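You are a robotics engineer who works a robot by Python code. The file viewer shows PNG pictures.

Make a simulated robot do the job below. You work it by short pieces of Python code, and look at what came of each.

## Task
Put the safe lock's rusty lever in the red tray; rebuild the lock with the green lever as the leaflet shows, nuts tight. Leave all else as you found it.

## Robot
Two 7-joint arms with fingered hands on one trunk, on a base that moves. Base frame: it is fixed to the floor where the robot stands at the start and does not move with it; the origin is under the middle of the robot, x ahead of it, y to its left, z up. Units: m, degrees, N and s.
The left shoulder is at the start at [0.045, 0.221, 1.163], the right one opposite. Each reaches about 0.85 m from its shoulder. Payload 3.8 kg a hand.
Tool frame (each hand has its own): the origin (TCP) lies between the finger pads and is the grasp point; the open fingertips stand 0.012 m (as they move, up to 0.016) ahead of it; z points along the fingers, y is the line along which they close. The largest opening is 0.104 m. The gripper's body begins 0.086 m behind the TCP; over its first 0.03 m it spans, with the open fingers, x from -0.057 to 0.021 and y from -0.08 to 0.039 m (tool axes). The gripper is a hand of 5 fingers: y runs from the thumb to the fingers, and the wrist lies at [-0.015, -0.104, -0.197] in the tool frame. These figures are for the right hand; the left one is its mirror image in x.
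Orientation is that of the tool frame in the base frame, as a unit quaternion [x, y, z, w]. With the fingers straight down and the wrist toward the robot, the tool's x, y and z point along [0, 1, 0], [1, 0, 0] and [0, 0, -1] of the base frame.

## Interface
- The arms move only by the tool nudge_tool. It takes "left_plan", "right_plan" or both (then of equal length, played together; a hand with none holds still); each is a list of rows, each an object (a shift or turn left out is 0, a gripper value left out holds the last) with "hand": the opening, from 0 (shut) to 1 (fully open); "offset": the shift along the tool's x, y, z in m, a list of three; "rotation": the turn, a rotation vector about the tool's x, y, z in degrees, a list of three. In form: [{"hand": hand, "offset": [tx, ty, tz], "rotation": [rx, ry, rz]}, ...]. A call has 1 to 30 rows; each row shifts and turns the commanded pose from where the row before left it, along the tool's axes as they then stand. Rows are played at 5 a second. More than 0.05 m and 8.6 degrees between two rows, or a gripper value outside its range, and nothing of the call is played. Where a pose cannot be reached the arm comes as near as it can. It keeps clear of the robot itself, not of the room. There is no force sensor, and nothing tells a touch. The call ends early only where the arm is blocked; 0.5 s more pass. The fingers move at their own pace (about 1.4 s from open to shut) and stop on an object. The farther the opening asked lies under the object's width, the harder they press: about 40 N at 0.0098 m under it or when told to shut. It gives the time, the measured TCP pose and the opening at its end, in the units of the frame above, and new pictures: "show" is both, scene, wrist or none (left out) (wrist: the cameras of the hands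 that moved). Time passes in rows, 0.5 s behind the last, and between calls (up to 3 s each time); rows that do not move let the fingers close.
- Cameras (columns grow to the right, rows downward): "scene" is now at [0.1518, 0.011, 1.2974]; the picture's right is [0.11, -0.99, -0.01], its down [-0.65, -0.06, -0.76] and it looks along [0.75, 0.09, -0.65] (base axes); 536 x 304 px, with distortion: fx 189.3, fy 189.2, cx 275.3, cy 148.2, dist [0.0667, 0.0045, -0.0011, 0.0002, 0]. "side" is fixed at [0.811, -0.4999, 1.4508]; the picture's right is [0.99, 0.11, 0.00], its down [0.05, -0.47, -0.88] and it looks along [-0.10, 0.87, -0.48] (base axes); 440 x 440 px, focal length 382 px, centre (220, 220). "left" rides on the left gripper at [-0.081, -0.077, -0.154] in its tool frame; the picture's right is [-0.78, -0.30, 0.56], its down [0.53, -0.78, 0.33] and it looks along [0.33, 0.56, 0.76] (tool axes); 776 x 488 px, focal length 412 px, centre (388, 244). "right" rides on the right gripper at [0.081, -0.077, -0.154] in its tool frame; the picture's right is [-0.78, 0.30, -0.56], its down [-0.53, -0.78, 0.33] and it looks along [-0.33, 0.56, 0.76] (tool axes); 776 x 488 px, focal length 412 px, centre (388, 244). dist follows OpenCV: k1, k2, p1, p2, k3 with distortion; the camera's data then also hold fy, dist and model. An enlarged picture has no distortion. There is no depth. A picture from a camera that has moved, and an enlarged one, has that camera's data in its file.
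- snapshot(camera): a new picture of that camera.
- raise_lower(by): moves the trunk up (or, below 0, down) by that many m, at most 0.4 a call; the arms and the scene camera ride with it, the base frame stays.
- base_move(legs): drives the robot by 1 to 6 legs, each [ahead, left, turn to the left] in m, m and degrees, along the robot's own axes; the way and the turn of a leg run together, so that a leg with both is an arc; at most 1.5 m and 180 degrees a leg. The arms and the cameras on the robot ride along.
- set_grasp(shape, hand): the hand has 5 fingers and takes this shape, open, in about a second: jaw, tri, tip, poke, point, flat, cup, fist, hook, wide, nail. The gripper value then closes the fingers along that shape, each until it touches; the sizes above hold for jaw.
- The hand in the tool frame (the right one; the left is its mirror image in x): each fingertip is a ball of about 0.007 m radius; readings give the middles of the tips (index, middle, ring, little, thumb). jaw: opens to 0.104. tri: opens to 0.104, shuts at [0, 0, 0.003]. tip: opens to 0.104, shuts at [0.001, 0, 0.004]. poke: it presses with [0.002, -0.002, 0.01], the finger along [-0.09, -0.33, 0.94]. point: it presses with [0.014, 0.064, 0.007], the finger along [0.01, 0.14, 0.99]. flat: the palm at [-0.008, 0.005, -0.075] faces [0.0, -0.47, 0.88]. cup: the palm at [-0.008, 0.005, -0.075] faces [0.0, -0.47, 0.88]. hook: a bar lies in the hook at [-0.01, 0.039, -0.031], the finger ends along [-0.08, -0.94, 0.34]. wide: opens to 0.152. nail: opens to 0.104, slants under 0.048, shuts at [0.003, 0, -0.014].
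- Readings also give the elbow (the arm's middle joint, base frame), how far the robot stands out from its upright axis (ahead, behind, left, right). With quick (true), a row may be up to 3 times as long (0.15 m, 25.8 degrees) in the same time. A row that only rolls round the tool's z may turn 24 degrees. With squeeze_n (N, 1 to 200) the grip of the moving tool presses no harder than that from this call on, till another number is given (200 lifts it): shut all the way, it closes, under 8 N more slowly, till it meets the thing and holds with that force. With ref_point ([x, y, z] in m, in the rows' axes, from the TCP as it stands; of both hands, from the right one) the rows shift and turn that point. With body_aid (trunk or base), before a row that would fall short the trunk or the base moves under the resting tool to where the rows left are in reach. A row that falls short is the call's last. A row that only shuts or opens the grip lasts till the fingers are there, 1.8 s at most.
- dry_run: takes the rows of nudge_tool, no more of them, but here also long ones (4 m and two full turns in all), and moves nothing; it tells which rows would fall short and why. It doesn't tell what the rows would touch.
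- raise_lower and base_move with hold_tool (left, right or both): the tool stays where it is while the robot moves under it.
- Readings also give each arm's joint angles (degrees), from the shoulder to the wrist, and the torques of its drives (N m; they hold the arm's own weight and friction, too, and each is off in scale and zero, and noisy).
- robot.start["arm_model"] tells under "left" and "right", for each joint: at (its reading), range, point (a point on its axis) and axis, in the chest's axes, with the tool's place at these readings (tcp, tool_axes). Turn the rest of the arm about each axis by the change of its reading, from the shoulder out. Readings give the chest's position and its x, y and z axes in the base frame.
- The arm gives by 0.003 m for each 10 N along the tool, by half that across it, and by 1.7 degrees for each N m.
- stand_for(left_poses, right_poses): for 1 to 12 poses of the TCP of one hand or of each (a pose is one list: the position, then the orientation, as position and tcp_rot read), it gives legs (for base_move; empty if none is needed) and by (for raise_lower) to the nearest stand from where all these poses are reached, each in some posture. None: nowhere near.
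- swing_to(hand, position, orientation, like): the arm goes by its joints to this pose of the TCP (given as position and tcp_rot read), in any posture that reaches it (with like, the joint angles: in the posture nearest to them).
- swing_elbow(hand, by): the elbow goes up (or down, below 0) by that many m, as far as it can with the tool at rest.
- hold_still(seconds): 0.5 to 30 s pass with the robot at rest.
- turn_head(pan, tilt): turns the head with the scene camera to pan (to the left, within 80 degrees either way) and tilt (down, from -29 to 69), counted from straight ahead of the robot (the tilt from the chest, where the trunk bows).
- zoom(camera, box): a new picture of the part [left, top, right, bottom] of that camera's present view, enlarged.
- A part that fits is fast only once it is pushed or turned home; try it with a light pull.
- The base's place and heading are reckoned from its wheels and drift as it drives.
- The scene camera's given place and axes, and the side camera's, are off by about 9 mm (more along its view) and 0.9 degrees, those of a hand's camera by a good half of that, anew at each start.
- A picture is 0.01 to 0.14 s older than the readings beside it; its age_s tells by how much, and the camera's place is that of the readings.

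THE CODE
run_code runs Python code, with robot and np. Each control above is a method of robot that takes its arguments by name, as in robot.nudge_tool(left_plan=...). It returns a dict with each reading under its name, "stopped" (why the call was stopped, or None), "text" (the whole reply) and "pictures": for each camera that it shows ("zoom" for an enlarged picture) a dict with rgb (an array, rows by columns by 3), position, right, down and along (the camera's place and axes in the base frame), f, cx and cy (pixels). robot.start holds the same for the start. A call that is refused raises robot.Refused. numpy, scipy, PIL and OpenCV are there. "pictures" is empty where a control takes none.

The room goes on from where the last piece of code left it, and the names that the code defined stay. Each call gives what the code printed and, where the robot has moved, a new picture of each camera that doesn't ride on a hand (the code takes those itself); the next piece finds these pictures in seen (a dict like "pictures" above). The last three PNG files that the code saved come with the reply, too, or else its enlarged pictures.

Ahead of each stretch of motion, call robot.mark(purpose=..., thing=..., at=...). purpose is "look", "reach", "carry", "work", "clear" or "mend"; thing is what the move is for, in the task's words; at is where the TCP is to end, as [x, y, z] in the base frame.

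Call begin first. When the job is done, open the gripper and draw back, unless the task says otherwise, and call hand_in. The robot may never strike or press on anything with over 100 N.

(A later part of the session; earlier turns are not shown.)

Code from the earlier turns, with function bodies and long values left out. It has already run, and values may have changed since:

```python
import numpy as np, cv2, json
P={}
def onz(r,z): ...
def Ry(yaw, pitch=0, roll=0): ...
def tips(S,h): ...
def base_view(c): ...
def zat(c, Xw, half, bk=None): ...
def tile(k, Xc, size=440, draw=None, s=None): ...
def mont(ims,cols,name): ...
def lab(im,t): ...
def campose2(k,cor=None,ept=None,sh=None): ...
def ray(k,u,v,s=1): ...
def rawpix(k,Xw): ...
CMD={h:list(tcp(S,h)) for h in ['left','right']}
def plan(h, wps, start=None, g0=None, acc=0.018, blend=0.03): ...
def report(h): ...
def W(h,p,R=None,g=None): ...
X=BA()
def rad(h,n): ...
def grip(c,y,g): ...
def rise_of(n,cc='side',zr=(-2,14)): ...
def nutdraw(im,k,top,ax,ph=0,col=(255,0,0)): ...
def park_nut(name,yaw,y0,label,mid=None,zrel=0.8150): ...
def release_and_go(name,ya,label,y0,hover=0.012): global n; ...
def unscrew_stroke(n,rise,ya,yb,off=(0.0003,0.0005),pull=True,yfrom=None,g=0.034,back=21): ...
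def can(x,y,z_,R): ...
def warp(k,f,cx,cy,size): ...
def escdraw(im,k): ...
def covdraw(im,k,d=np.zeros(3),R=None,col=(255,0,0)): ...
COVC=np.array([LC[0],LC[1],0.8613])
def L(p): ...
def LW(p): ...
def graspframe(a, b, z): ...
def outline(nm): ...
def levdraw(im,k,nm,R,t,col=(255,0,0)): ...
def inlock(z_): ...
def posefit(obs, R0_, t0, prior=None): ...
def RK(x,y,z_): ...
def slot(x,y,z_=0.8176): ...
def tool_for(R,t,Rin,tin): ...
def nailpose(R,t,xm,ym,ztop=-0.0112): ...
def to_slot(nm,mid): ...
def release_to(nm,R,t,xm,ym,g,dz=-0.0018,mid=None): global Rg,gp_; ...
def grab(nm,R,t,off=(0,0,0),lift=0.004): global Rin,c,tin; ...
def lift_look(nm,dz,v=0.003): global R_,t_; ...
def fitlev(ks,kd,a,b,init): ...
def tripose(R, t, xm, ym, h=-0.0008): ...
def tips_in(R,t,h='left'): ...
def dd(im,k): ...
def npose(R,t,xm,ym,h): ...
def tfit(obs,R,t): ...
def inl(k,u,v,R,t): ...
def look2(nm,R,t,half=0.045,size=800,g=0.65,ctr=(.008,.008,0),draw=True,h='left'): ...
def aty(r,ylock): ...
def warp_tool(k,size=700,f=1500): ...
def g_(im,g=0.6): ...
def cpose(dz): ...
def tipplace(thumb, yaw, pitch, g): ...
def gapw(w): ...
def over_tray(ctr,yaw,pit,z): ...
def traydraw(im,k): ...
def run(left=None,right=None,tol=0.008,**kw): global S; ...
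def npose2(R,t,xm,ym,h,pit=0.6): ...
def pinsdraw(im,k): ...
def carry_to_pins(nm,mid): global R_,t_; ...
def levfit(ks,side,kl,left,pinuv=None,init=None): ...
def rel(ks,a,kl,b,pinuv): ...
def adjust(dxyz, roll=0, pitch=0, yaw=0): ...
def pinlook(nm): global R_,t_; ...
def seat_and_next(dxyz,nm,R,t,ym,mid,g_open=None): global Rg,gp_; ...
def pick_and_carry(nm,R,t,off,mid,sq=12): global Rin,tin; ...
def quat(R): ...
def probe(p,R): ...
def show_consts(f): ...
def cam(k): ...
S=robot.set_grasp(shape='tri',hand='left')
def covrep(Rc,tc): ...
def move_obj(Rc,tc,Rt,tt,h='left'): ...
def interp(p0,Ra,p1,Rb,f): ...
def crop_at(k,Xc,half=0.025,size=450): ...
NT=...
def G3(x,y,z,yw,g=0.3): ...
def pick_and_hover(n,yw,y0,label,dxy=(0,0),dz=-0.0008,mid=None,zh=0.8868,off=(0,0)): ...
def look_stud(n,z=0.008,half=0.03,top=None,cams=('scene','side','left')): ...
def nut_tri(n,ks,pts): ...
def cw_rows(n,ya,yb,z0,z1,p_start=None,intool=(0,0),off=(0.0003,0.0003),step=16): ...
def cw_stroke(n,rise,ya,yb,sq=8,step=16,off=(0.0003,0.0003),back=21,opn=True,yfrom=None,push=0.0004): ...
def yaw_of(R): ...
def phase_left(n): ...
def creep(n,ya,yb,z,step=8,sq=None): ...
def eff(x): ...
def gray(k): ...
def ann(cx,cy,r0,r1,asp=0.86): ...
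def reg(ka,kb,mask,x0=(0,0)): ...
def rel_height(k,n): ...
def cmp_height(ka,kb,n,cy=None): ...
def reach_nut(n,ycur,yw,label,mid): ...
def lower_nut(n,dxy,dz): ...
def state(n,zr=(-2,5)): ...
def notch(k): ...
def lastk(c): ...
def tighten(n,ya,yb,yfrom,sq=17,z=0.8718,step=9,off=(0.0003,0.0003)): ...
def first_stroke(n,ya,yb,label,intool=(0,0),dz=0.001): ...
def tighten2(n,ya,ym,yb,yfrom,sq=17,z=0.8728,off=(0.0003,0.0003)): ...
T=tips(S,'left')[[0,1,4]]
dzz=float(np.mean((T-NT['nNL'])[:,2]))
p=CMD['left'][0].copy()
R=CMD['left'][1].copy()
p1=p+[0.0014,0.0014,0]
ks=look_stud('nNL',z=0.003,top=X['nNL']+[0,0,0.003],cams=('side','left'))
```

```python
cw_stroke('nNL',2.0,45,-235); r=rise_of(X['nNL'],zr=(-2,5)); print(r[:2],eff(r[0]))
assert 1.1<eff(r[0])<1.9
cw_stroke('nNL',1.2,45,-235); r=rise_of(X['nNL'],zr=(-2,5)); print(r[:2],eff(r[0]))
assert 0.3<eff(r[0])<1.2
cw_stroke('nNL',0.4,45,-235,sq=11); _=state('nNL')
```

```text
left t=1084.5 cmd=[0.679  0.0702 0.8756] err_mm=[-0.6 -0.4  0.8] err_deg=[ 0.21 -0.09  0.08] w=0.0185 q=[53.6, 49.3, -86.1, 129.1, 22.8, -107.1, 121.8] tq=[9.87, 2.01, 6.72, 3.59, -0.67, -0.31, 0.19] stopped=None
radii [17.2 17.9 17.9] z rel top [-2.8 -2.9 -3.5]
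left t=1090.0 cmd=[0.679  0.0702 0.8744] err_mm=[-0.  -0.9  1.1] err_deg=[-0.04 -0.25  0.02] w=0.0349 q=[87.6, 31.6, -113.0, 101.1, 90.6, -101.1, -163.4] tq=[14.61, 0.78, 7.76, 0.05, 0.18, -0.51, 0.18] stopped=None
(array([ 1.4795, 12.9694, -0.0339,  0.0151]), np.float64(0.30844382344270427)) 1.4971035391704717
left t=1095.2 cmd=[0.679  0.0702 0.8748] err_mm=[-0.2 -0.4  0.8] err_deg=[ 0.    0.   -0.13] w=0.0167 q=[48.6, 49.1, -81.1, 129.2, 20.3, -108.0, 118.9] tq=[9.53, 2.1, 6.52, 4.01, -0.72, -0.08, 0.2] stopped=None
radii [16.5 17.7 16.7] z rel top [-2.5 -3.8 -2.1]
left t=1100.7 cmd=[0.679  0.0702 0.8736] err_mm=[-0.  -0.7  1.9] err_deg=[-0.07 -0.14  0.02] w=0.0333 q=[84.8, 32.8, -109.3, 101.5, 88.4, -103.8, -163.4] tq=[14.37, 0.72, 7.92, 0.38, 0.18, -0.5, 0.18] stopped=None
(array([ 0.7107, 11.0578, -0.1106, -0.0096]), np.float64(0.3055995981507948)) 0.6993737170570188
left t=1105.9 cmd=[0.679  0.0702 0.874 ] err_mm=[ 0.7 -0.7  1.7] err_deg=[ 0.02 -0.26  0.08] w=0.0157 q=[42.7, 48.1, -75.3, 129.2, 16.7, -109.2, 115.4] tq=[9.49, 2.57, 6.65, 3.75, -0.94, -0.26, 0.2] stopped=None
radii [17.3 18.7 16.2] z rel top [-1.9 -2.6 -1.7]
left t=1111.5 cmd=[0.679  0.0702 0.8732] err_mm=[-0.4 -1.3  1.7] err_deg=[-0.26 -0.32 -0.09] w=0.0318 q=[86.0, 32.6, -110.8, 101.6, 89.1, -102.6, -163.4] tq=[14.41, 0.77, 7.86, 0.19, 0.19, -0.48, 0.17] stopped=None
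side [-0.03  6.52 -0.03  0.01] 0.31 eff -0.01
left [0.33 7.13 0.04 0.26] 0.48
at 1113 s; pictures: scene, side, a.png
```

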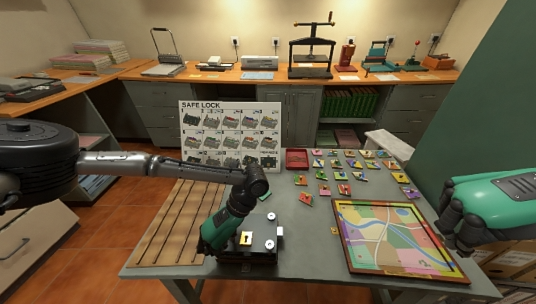

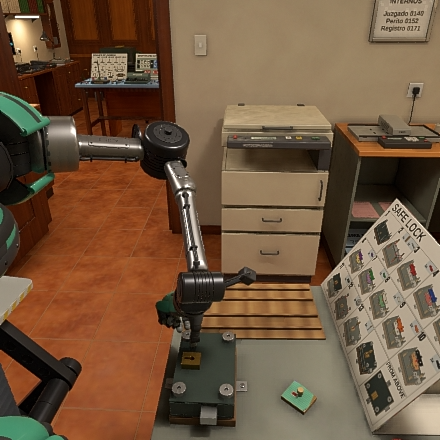

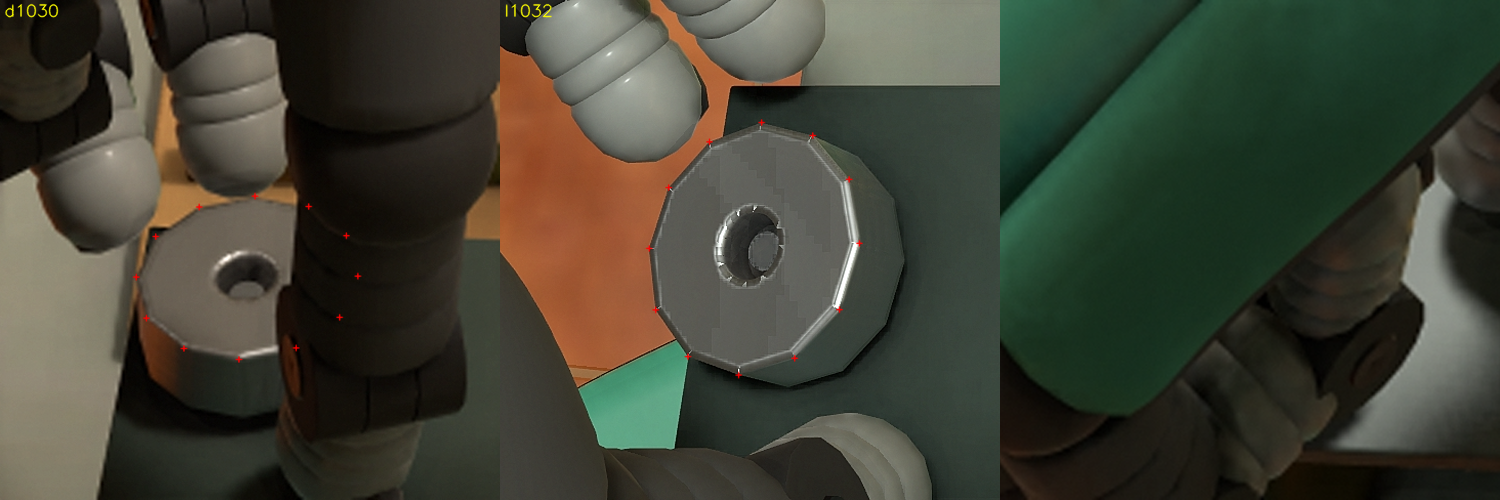

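```python
k0=lastk('l')
tighten2('nNL',-110,-217,-235,-235,z=0.8713,off=(0.0003,0.001))
mont([notch(k0),notch(lastk('l'))],2,'b.png')
```

```text
left t=1118.1 cmd=[0.679  0.0709 0.8713] err_mm=[ 1.8 -0.5  2.5] err_deg=[ 0.07 -0.25  0.08] w=0.0085 q=[75.3, 62.4, -98.8, 105.8, 114.1, -57.1, -81.5] tq=[10.18, 1.55, 6.88, 2.43, 1.05, -0.43, 0.33] stopped=None
radii [13.  12.9 13.6] z rel top [-4.  -3.4 -3.2]
left t=1120.6 cmd=[0.679  0.0709 0.8709] err_mm=[-2.7 -5.7  6. ] err_deg=[-0.87 -0.05  0.59] w=0.0043 q=[83.3, 34.4, -106.4, 97.0, 96.9, -101.5, -152.2] tq=[15.12, 4.59, 4.13, -4.63, -2.85, -1.72, 0.6] stopped=None
time: 1120.6
left_position: [0.6763, 0.0652, 0.8769]
left_tcp_rot: [-0.451, 0.893, -0.007, -0.003]
left_gripper_width: 0.0043
left_shape: tri
left_fingertips: [[-0.0095, 0.0134, 0.0052], [0.0101, 0.0019, -0.0006], [0.0261, -0.0048, -0.0662], [0.0364, -0.0063, -0.0711], [0.0047, -0.0043, 0.0007]]
left_joint angles: [83.3, 34.4, -106.4, 97.0, 96.9, -101.5, -152.2]
left_joint torques: [15.12, 4.59, 4.13, -4.63, -2.85, -1.72, 0.6]
left_elbow: [0.6016, 0.2607, 1.1986]
right_position: [0.618, -0.3619, 1.0801]
right_tcp_rot: [-0.01, 1.0, 0.0, -0.001]
right_gripper_width: 0.0003
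right_shape: tri
right
Traceback (most recent call last):
  File "code241", line 2, in <module>
    tighten2('nNL',-110,-217,-235,-235,z=0.8713,off=(0.0003,0.001))
    ~~~~~~~~^^^^^^^^^^^^^^^^^^^^^^^^^^^^^^^^^^^^^^^^^^^^^^^^^^^^^^^
  File "code235", line 5, in tighten2
    run(left=cw_rows(n,ya,ym,z,z-0.0004,step=12,off=off)); rad('left',X[n])
    ~~~^^^^^^^^^^^^^^^^^^^^^^^^^^^^^^^^^^^^^^^^^^^^^^^^^^
  File "code163", line 14, in run
    print(S['text'][:600]); raise RuntimeError('off the commanded pose')
                            ^^^^^^^^^^^^^^^^^^^^^^^^^^^^^^^^^^^^^^^^^^^^
RuntimeError: off the commanded pose
at 1121 s; pictures: scene, side
```

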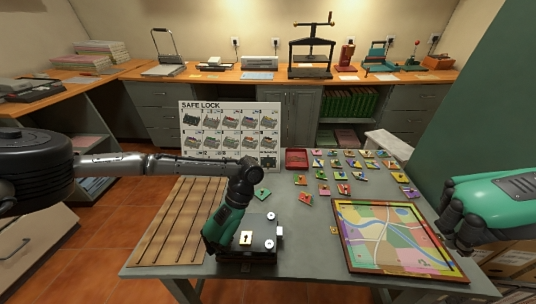

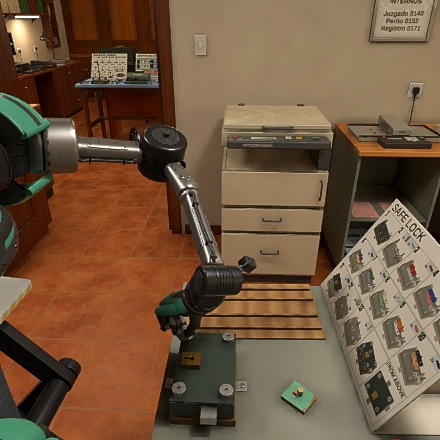

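```python
ims=[]
for cc in ('side','left'):
    k=zat(cc,X['nNL'],0.03); im=tile(k,None,500); ims.append(im)
robot.mark(purpose='mend',thing='near-left nut',at=[float(X['nNL'][0]),float(X['nNL'][1]),0.874])
p,R=CMD['left']
run(left=[W('left',p+[0,0,0.0015],R,0.036)],tol=0.02)
r1,r2=state('nNL',zr=(-2,2))
mont(ims+[r1[2],r2[2]],4,'a.png')
mont([notch(k0),notch(lastk('l'))],2,'b.png')
```

```text
left t=1123.6 cmd=[0.679  0.0709 0.8724] err_mm=[-3.  -6.   4.9] err_deg=[-0.72 -0.1  -0.02] w=0.0076 q=[83.4, 34.3, -106.5, 97.4, 96.6, -101.6, -152.2] tq=[15.79, 4.68, 4.8, -4.89, -2.99, -1.6, 0.65] stopped=None
side [ 2.15 27.98 -0.08  0.02] 0.24 eff 2.17
left [ 1.17 19.06 -1.19 -0.29] 0.44
at 1125 s; pictures: scene, side, a.png, b.png
```

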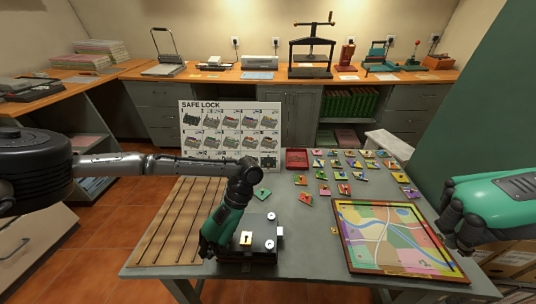

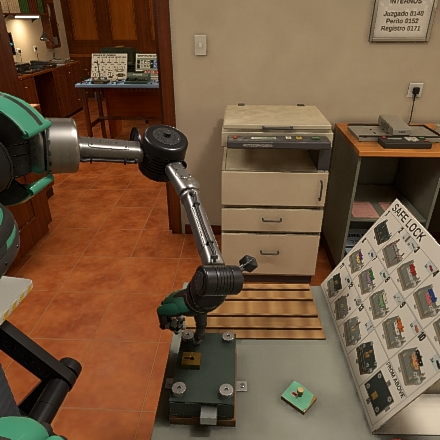

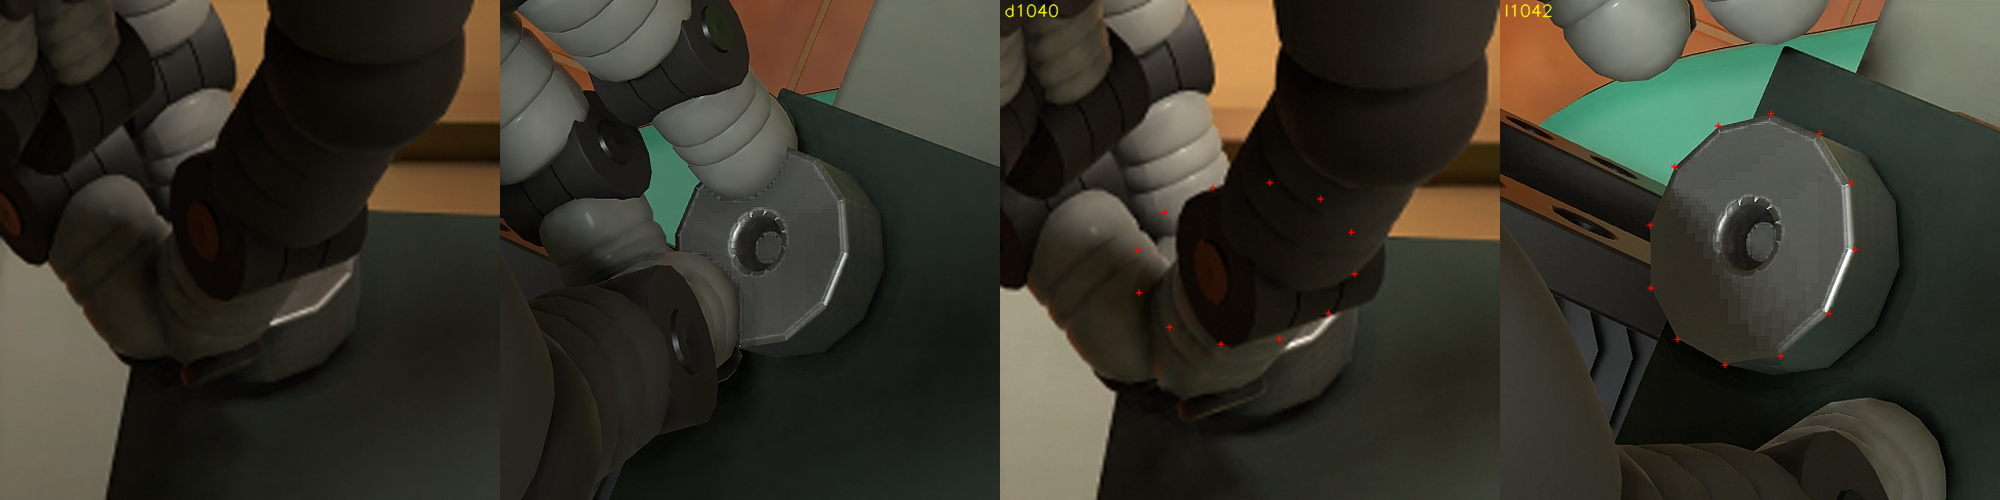

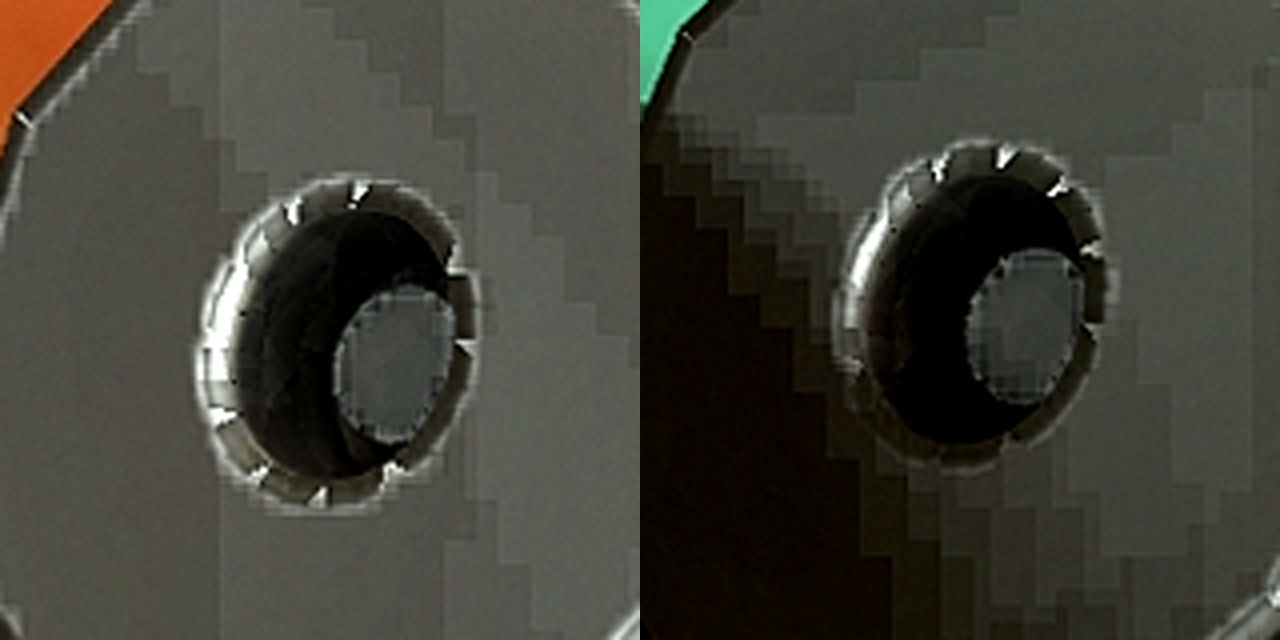

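```python
S=robot.hold_still(seconds=0.5); report('left'); rad('left',X['nNL'])
r1,r2=state('nNL',zr=(-2,2))
```

```text
left t=1127.7 cmd=[0.679  0.0709 0.8724] err_mm=[ 0.2 -0.4  2.9] err_deg=[-0.26 -0.26  0.08] w=0.0375 q=[83.4, 34.5, -106.8, 97.1, 96.0, -101.7, -152.4] tq=[14.56, 0.83, 7.98, 0.35, 0.34, -0.44, 0.17] stopped=None
radii [27.4 26.4 25.9] z rel top [-2.4 -3.  -1.2]
side [-0.12 20.26 -0.11  0.02] 0.4 eff -0.09
left [-0.56 18.76  0.1   0.09] 0.49
at 1129 s; pictures: scene, side, a.png
```

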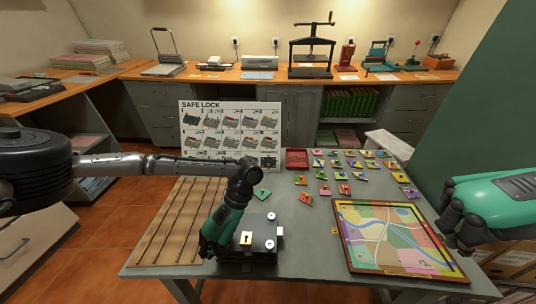

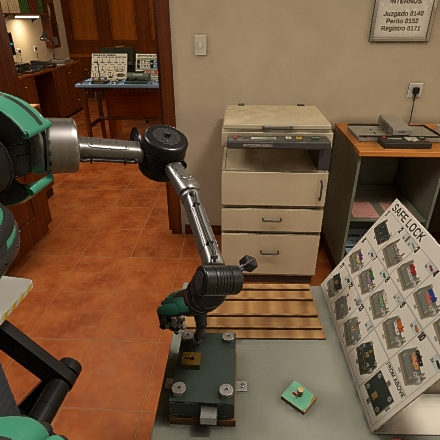

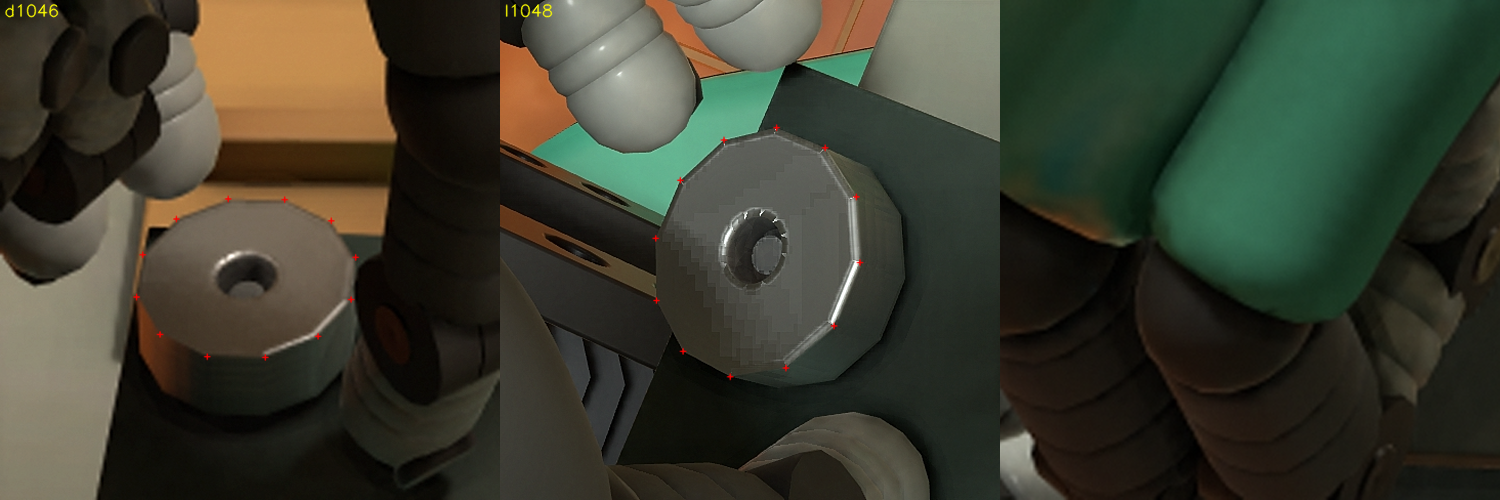

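```python
n='nNL'
robot.mark(purpose='work',thing='near-left nut',at=[float(X[n][0]),float(X[n][1]),0.874])
c=np.array([X[n][0]+0.0002,X[n][1]+0.0010,0.8706])
run(left=[W('left',c,Ry(-211),0.031),W('left',c,Ry(-205),0.030)]+grip(c,-205,0.0),squeeze_n=14); rad('left',X[n])
r=phase_left(n); print(np.round(r[0],1))
assert S['left_gripper_width']>0.012
rows=cw_rows(n,-205,-235,0.8706,0.8706,step=7,off=(0.0002,0.001))
run(left=rows); rad('left',X[n])
run(left=[(rows[-1][0],rows[-1][1],0.035/0.104)])
r1,r2=state(n,zr=(-2,2)); mont([notch('l1048'),notch(lastk('l'))],2,'b.png')
```

```text
left t=1131.4 cmd=[0.6789 0.0709 0.8706] err_mm=[0.5 0.2 2.4] err_deg=[-0.04 -0.16 -0.16] w=0.0127 q=[82.2, 35.7, -105.5, 94.3, 100.3, -99.5, -145.3] tq=[14.64, 0.54, 8.02, 0.74, 0.82, -0.61, 0.17] stopped=None
radii [14.6 14.8 13.7] z rel top [-5.7 -3.9 -2.8]
[ 0.7 20.9 -0.1  0.3]
left t=1134.0 cmd=[0.6789 0.0709 0.8706] err_mm=[-0.5 -1.8  2.7] err_deg=[-0.11 -0.03  0.28] w=0.0088 q=[85.8, 32.4, -110.8, 101.2, 89.3, -102.7, -163.4] tq=[14.1, 1.32, 6.42, -0.02, 0.41, -1.19, 0.22] stopped=None
radii [13.4 13.1 13.2] z rel top [-5.2 -3.9 -4.1]
left t=1135.2 cmd=[0.6789 0.0709 0.8706] err_mm=[ 0.3 -1.   1.3] err_deg=[-0.11 -0.03  0.28] w=0.0366 q=[85.8, 32.5, -110.8, 101.2, 89.2, -102.6, -163.5] tq=[14.22, 0.36, 7.89, 0.11, 0.21, -0.49, 0.2] stopped=None
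side [-0.06  9.81  0.01 -0.  ] 0.31 eff -0.06
left [-0.33  7.88 -0.18 -0.21] 0.48
at 1137 s; pictures: scene, side, a.png, b.png
```

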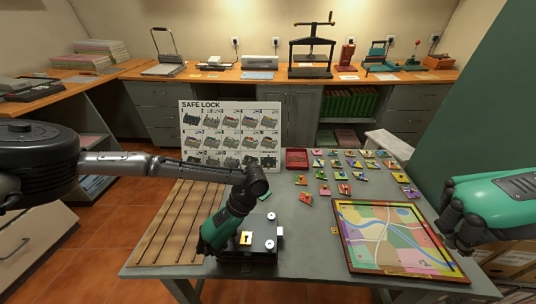

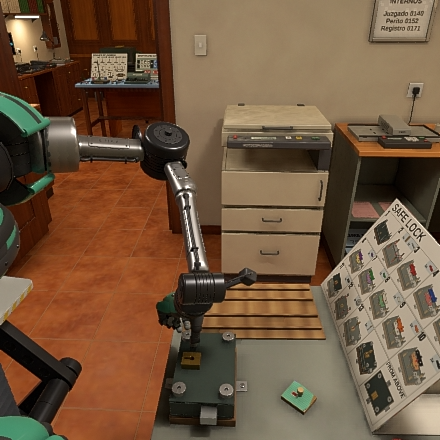

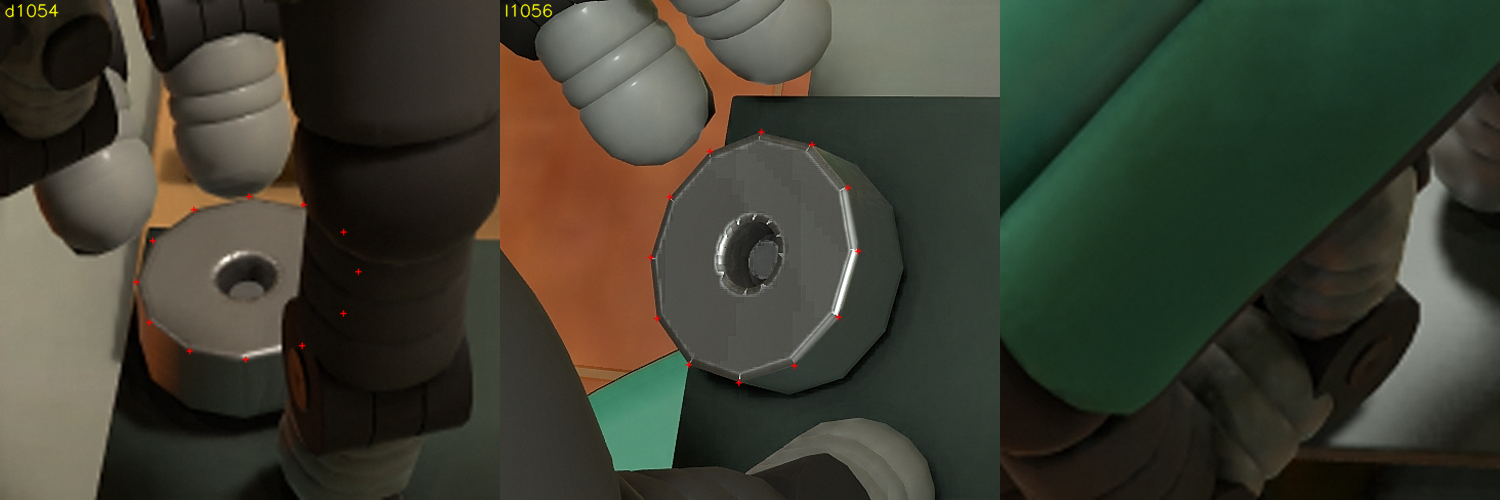

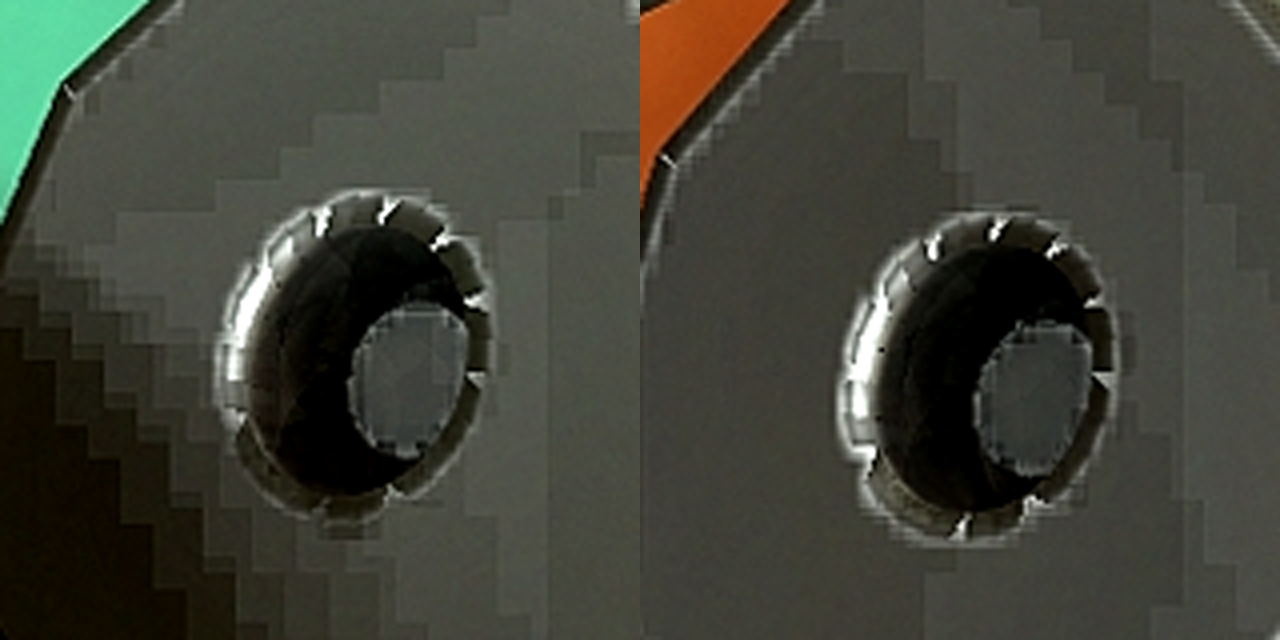

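```python
p0=CMD['left'][0].copy(); tgt=np.array([0.62,0.16,1.06])
robot.mark(purpose='clear',thing='near-left nut',at=[float(x) for x in tgt])
run(left=plan('left',[(np.array([p0[0],p0[1],0.90]),Ry(-222),0.038,0.012),(np.array([0.66,0.10,0.97]),Ry(-160),0.045,0.035),(tgt,Ry(-91),0.05,0.035)],blend=0.02))
ims=[]
for cc in ('scene','side'):
    k=zat(cc,COVC,0.11); im=tile(k,None,800); ims.append(im)
mont(ims,2,'a.png')
robot.mark(purpose='look',thing='key on the floor',at=[float(x) for x in tgt])
S=robot.turn_head(pan=-78,tilt=52)
print(S['text'])
k=base_view('scene'); im=cv2.resize(np.asarray(P[k]['rgb']).astype(np.uint8),None,fx=3,fy=3,interpolation=cv2.INTER_CUBIC); mont([g_(im,0.7)],1,'b.png'); KR=k
```

```text
left t=1143.0 cmd=[0.62 0.16 1.06] err_mm=[ 0.4 -0.8  0.8] err_deg=[-0.   -0.23 -0.15] w=0.0492 q=[92.5, 97.1, -87.4, 129.4, 123.7, -73.0, -63.2] tq=[6.19, 1.0, 8.44, -1.19, 0.79, 0.29, 0.14] stopped=None
time: 1145.2
left_position: [0.6203, 0.1594, 1.0607]
left_tcp_rot: [1.0, -0.011, 0.002, 0.0]
left_gripper_width: 0.0492
left_shape: tri
left_fingertips: [[-0.0091, 0.0315, 0.004], [0.0072, 0.0314, 0.0044], [0.0245, -0.0083, -0.0557], [0.0359, -0.0076, -0.0616], [0.0007, -0.0324, 0.0028]]
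left_joint angles: [92.5, 97.0, -87.4, 129.3, 123.7, -73.0, -63.2]
left_joint torques: [6.27, 0.81, 8.2, -0.96, 0.67, 0.34, 0.16]
left_elbow: [0.3442, 0.4156, 1.2479]
right_position: [0.62, -0.3608, 1.0801]
right_tcp_rot: [-0.01, 1.0, -0.001, -0.001]
right_gripper_width: 0.0003
right_shape: tri
right_fingertips: [[0.0066, -0.0027, 0.002], [-0.0105, -0.006, -0.0016], [-0.0249, -0.0051, -0.064], [-0.0364, -0.0077, -0.0687], [-0.0001, 0.0115, -0.0029]]
right_joint angles: [6.7, 54.5, 17.4, 128.6, 104.9, -105.5, -48.0]
right_joint torques: [5.14, 9.53, 7.49, 2.18, 0.63, 0.8, 0.1]
right_elbow: [0.3857, -0.5638, 1.0883]
trunk travel left (down, up): [-0.32, 0.137]
robot x, y, heading: [0.3228, -0.1016, -0.3]
stands out: [0.366, 0.365, 0.58, 0.542]
chest position: [0.3089, -0.0997, 1.2495]
chest axes: [[0.9987, -0.0035, -0.0502], [0.0035, 1.0, 0.0], [0.0502, -0.0002, 0.9987]]
head pan, tilt: [-78.0, 52.1]
at 1145 s; pictures: scene, side, a.png, b.png
```

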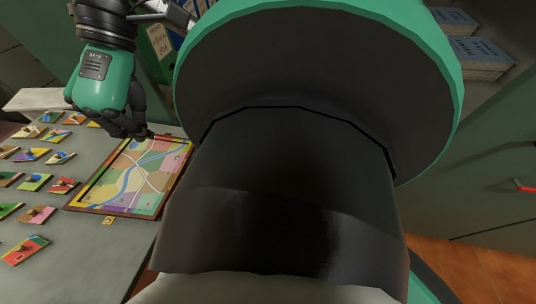

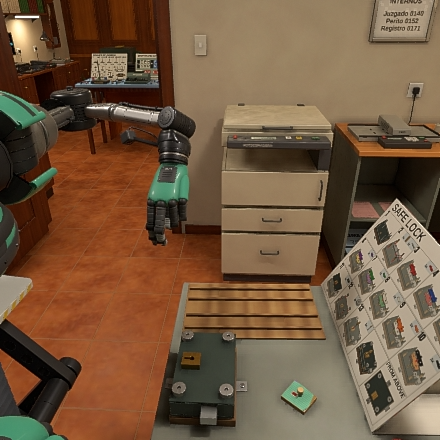

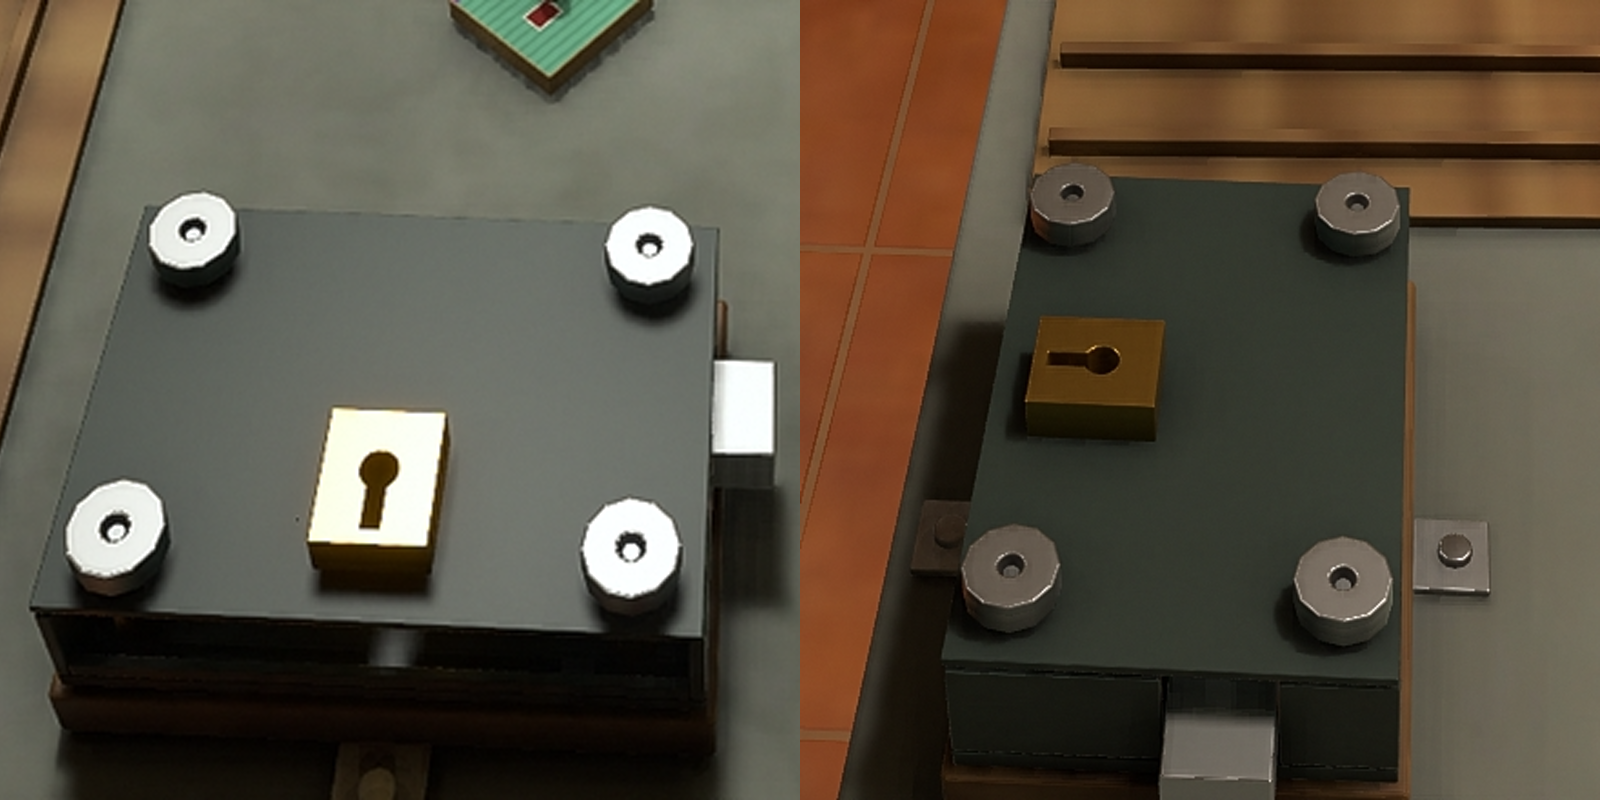

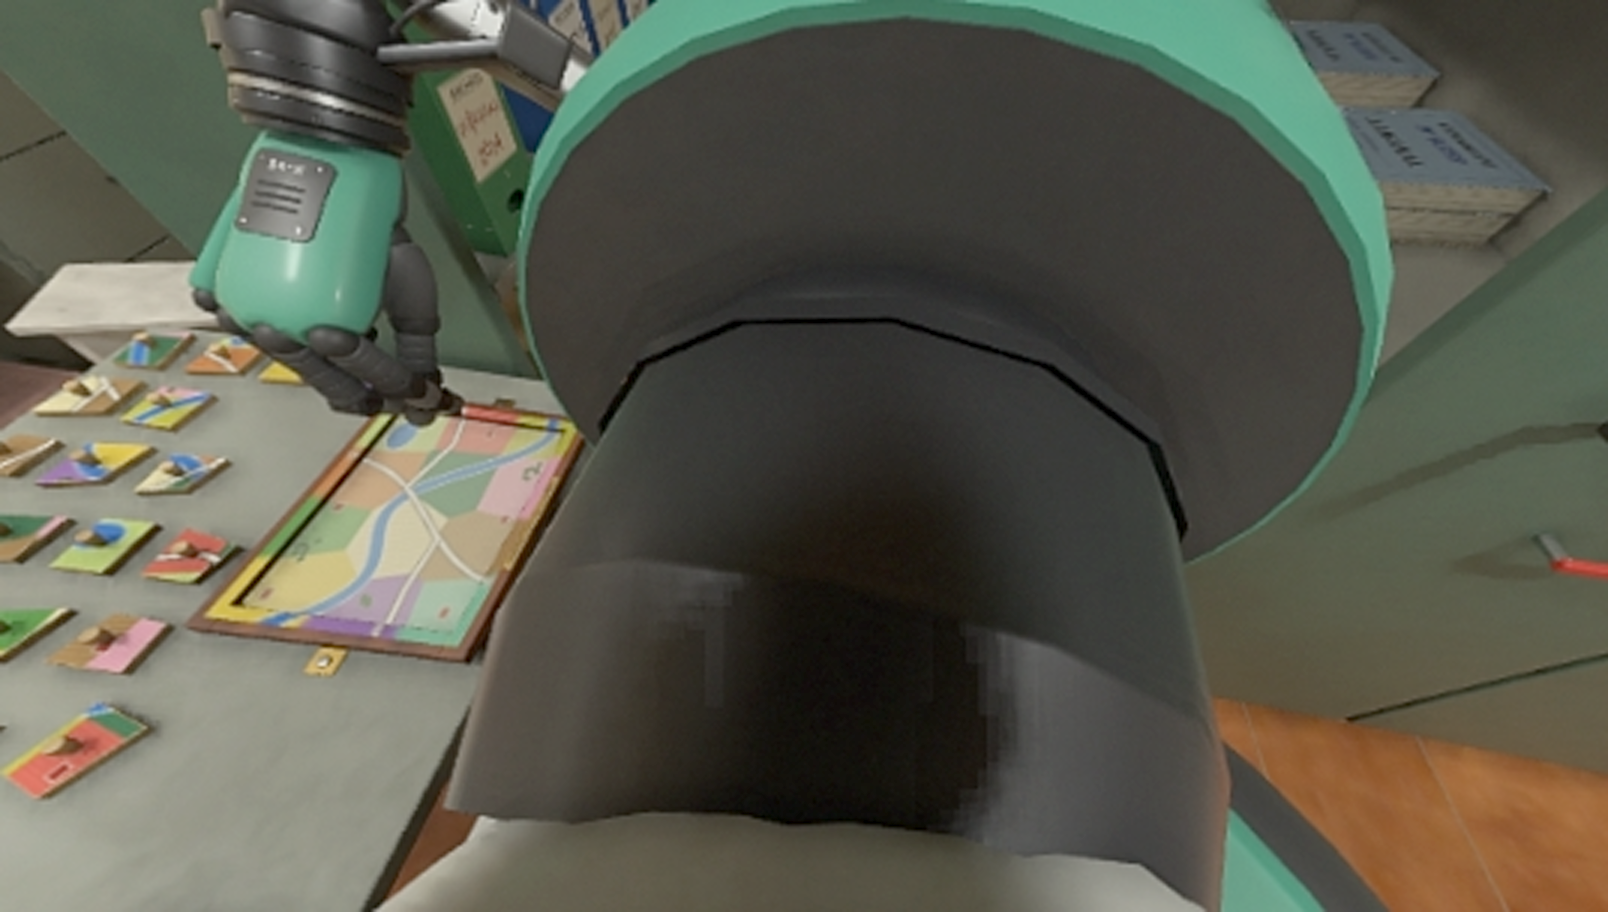

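```python
for uv in ((405,232),(450,240),(535,257)):
    print(uv,np.round(onz(ray(KR,*uv),0),3))
# earlier pictures that look at the floor on the right
c=[]
KEYP=np.array([0.483,-0.53,0.0])
for k in P:
    if k.startswith('_'): continue
    p=P[k]
    if 'along' not in p: continue
    o=np.array(p['position']); a=np.array(p['along']); d=(KEYP-o)/np.linalg.norm(KEYP-o)
    if d@a>0.8 and p['f']<900: c.append((k,int(p['f']),np.round(o,2).tolist(),p['rgb'].shape))
for x in c[:40]: print(x)
```

```text
(405, 232) [-0.558 -0.7    0.   ]
(450, 240) [-0.865 -0.714  0.   ]
(535, 257) [-1.419 -0.726  0.   ]
('right0', 412, [0.37, -0.05, 1.12], (488, 776, 3))
('r0', 412, [0.37, -0.05, 1.12], (488, 776, 3))
('l156', 412, [0.82, 0.17, 1.06], (488, 776, 3))
('l161', 412, [0.82, 0.17, 1.06], (488, 776, 3))
('l163', 412, [0.82, 0.17, 1.06], (488, 776, 3))
('l182', 412, [0.82, 0.17, 1.03], (488, 776, 3))
('l186', 412, [0.82, 0.17, 1.03], (488, 776, 3))
('l190', 412, [0.74, 0.19, 1.03], (488, 776, 3))
('l194', 412, [0.74, 0.18, 1.03], (488, 776, 3))
('l198', 412, [0.74, 0.18, 1.03], (488, 776, 3))
('l266', 412, [0.88, -0.02, 1.03], (488, 776, 3))
('l270', 412, [0.88, -0.02, 1.03], (488, 776, 3))
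('l272', 412, [0.83, 0.04, 1.03], (488, 776, 3))
('l276', 412, [0.81, 0.05, 1.03], (488, 776, 3))
('l617', 412, [0.62, 0.1, 1.02], (488, 776, 3))
('l618', 788, [0.62, 0.1, 1.02], (660, 660, 3))
('l621', 412, [0.62, 0.1, 0.99], (488, 776, 3))
('l625', 412, [0.62, 0.09, 0.99], (488, 776, 3))
('l629', 412, [0.62, 0.09, 1.0], (488, 776, 3))
('l881', 412, [0.88, -0.03, 1.03], (488, 776, 3))
('l891', 412, [0.83, 0.04, 1.03], (488, 776, 3))
('l893', 412, [0.85, 0.02, 1.03], (488, 776, 3))
('l895', 412, [0.87, -0.0, 1.03], (488, 776, 3))
('l899', 412, [0.88, -0.03, 1.03], (488, 776, 3))
('l901', 412, [0.88, -0.03, 1.03], (488, 776, 3))
('l905', 412, [0.88, -0.03, 1.03], (488, 776, 3))
('l907', 412, [0.88, -0.03, 1.03], (488, 776, 3))
('l911', 412, [0.88, -0.03, 1.03], (488, 776, 3))
('l915', 412, [0.63, -0.09, 0.97], (488, 776, 3))
('l953', 412, [0.76, 0.17, 0.97], (488, 776, 3))
('l959', 412, [0.76, 0.17, 0.97], (488, 776, 3))
('l975', 412, [0.87, 0.12, 1.03], (488, 776, 3))
('l985', 412, [0.87, 0.12, 1.03], (488, 776, 3))
('l991', 412, [0.85, 0.15, 1.03], (488, 776, 3))
('l995', 412, [0.87, 0.12, 1.03], (488, 776, 3))
('l1001', 412, [0.81, 0.17, 0.97], (488, 776, 3))
('l1007', 412, [0.81, 0.17, 0.97], (488, 776, 3))
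('l1051', 412, [0.78, 0.11, 1.03], (488, 776, 3))
('s1063', 189, [0.36, -0.18, 1.36], (304, 536, 3))
at 1145 s; pictures: none, as the robot has not moved
```

```python
c=[]
for k in P:
    if k.startswith('_'): continue
    p=P[k]
    if 'along' not in p or k[0]=='d': continue
    try: u,v,dz=rawpix(k,KEYP)
    except Exception as e: continue
    Hh,Ww=p['rgb'].shape[:2]
    if dz>0 and 0<u<Ww and 0<v<Hh and k[0] in 'sr': c.append((k,int(p['f']),np.round(p['position'],2).tolist(),int(u),int(v)))
for x in c[:40]: print(x)
print(list(P.keys())[:70])
```

```text
('right0', 412, [0.37, -0.05, 1.12], 301, 449)
('r0', 412, [0.37, -0.05, 1.12], 302, 449)
('s5', 328, [0.15, 0.01, 1.3], 316, 303)
('r172', 412, [0.54, -0.44, 1.15], 23, 457)
('r326', 412, [0.54, -0.44, 1.23], 27, 454)
('r330', 412, [0.54, -0.44, 1.23], 28, 454)
('r901', 2580, [0.54, -0.44, 1.23], 175, 277)
('r783', 412, [0.54, -0.44, 1.23], 25, 455)
('s1063', 189, [0.36, -0.18, 1.36], 255, 224)
['s1', 'd1', 's2', 'left0', 'right0', 'l1', 'r1', 'd2', 's3', 's4', 'l2', 'r0', 's5', 's6', 'd0', 's7', 's10', 'l10', 'r10', 's11', 's101', 's102', 'd103', 'd104', 'l105', 'l106', 's107', 's108', 'd109', 'd110', 'l111', 'l112', 's113', 's114', 'r115', 'r116', 'r117', 'r118', 'l11', 'r11', 's119', 's120', 'd121', 'd122', 's123', 's124', 'd125', 'd126', 'r127', 'r128', 'r129', 'r130', 'r131', 'r132', 'r133', 'r134', 'r135', 'r136', 'r137', 's138', 's139', 'd140', 'd141', 'r142', 'r143', 's144', 's145', 'd146', 'd147', 'r148']
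at 1145 s; pictures: none, as the robot has not moved
```

```python
ims=[]
kr=base_view('right'); kl=base_view('left')
for k in ('r0','r172',kr,kl):
    im=g_(np.asarray(P[k]['rgb']).astype(np.uint8),0.6); im=np.ascontiguousarray(cv2.resize(im,None,fx=1.25,fy=1.25,interpolation=cv2.INTER_CUBIC)); lab(im,k); ims.append(im)
mont(ims,2,'a.png')
for k in ('s2','s3','s4','s5','s6','s7','s10','s11'): print(k,P[k]['f'],np.round(P[k]['along'],2),P[k]['rgb'].shape)
```

```text
s2 835.7 [ 0.75  0.09 -0.65] (306, 536, 3)
s3 938.3 [ 0.75  0.09 -0.65] (306, 536, 3)
s4 788.4 [ 0.75  0.09 -0.65] (306, 536, 3)
s5 328.9 [ 0.75  0.09 -0.65] (306, 536, 3)
s6 402.4 [ 0.75  0.09 -0.65] (306, 536, 3)
Traceback (most recent call last):
  File "code248", line 6, in <module>
    for k in ('s2','s3','s4','s5','s6','s7','s10','s11'): print(k,P[k]['f'],np.round(P[k]['along'],2),P[k]['rgb'].shape)
                                                                  ~~~~^^^^^
TypeError: tuple indices must be integers or slices, not str
at 1147 s; pictures: a.png
```

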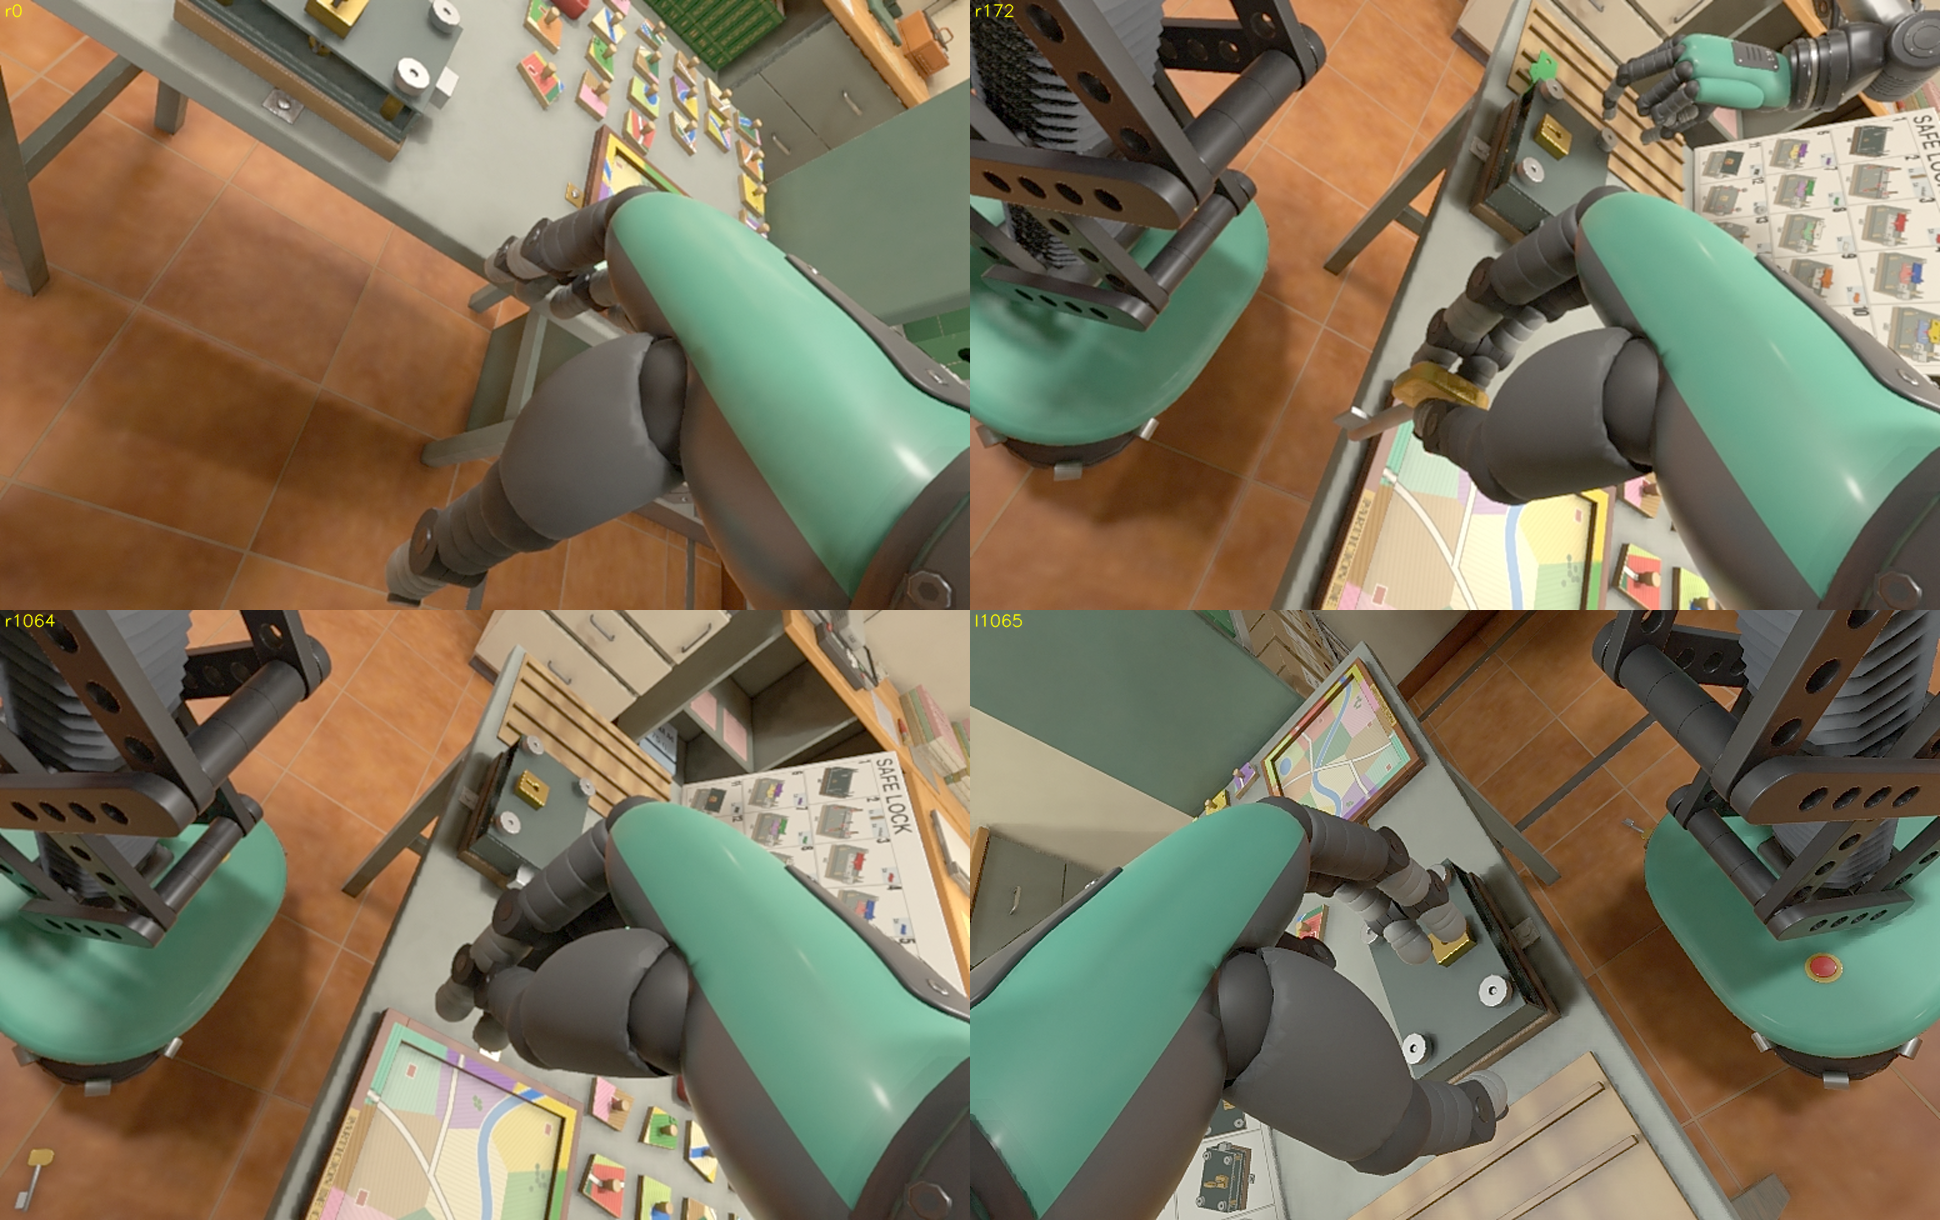

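```python
def floor_map(k,xr=(-0.6,1.1),yr=(-1.4,0.3),res=0.002,z=0.0,gam=0.6):
    p=P[k]; o,R=campose2(k)
    xs=np.arange(xr[1],xr[0],-res); ys=np.arange(yr[1],yr[0],-res)
    Xg,Yg=np.meshgrid(xs,ys,indexing='ij')
    d=(np.stack([Xg,Yg,np.full_like(Xg,z)],-1)-o)@R
    x=d[...,0]/d[...,2]; y=d[...,1]/d[...,2]
    if 'dist' in p and p['dist'] is not None:
        k1,k2=p['dist'][:2]; r2=x*x+y*y; s=1+k1*r2+k2*r2*r2; x=x*s; y=y*s
    u=p['cx']+p['f']*x-.5; v=p['cy']+p['f']*y-.5; u[d[...,2]<0.05]=-10
    im=cv2.remap(g_(np.asarray(p['rgb']).astype(np.uint8),gam),u.astype(np.float32),v.astype(np.float32),cv2.INTER_CUBIC)
    im=np.ascontiguousarray(im)
    for gx in np.arange(np.ceil(xr[0]*5)/5,xr[1],0.2):
        r=int((xr[1]-gx)/res); cv2.line(im,(0,r),(im.shape[1],r),(0,255,255),1); cv2.putText(im,'x%.1f'%gx,(2,r-2),0,0.4,(0,255,255),1)
    for gy in np.arange(np.ceil(yr[0]*5)/5,yr[1],0.2):
        c_=int((yr[1]-gy)/res); cv2.line(im,(c_,0),(c_,im.shape[0]),(0,255,255),1); cv2.putText(im,'y%.1f'%gy,(c_+2,12),0,0.4,(0,255,255),1)
    return im
print(P[KR].keys())
mont([floor_map(k) for k in ('l1065','r1064',KR,'r0')],2,'a.png')
```

```text
dict_keys(['position', 'right', 'down', 'along', 'f', 'cx', 'cy', 'fy', 'dist', 'model', 'age_s', 'rgb', '_R'])
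at 1147 s; pictures: a.png
```

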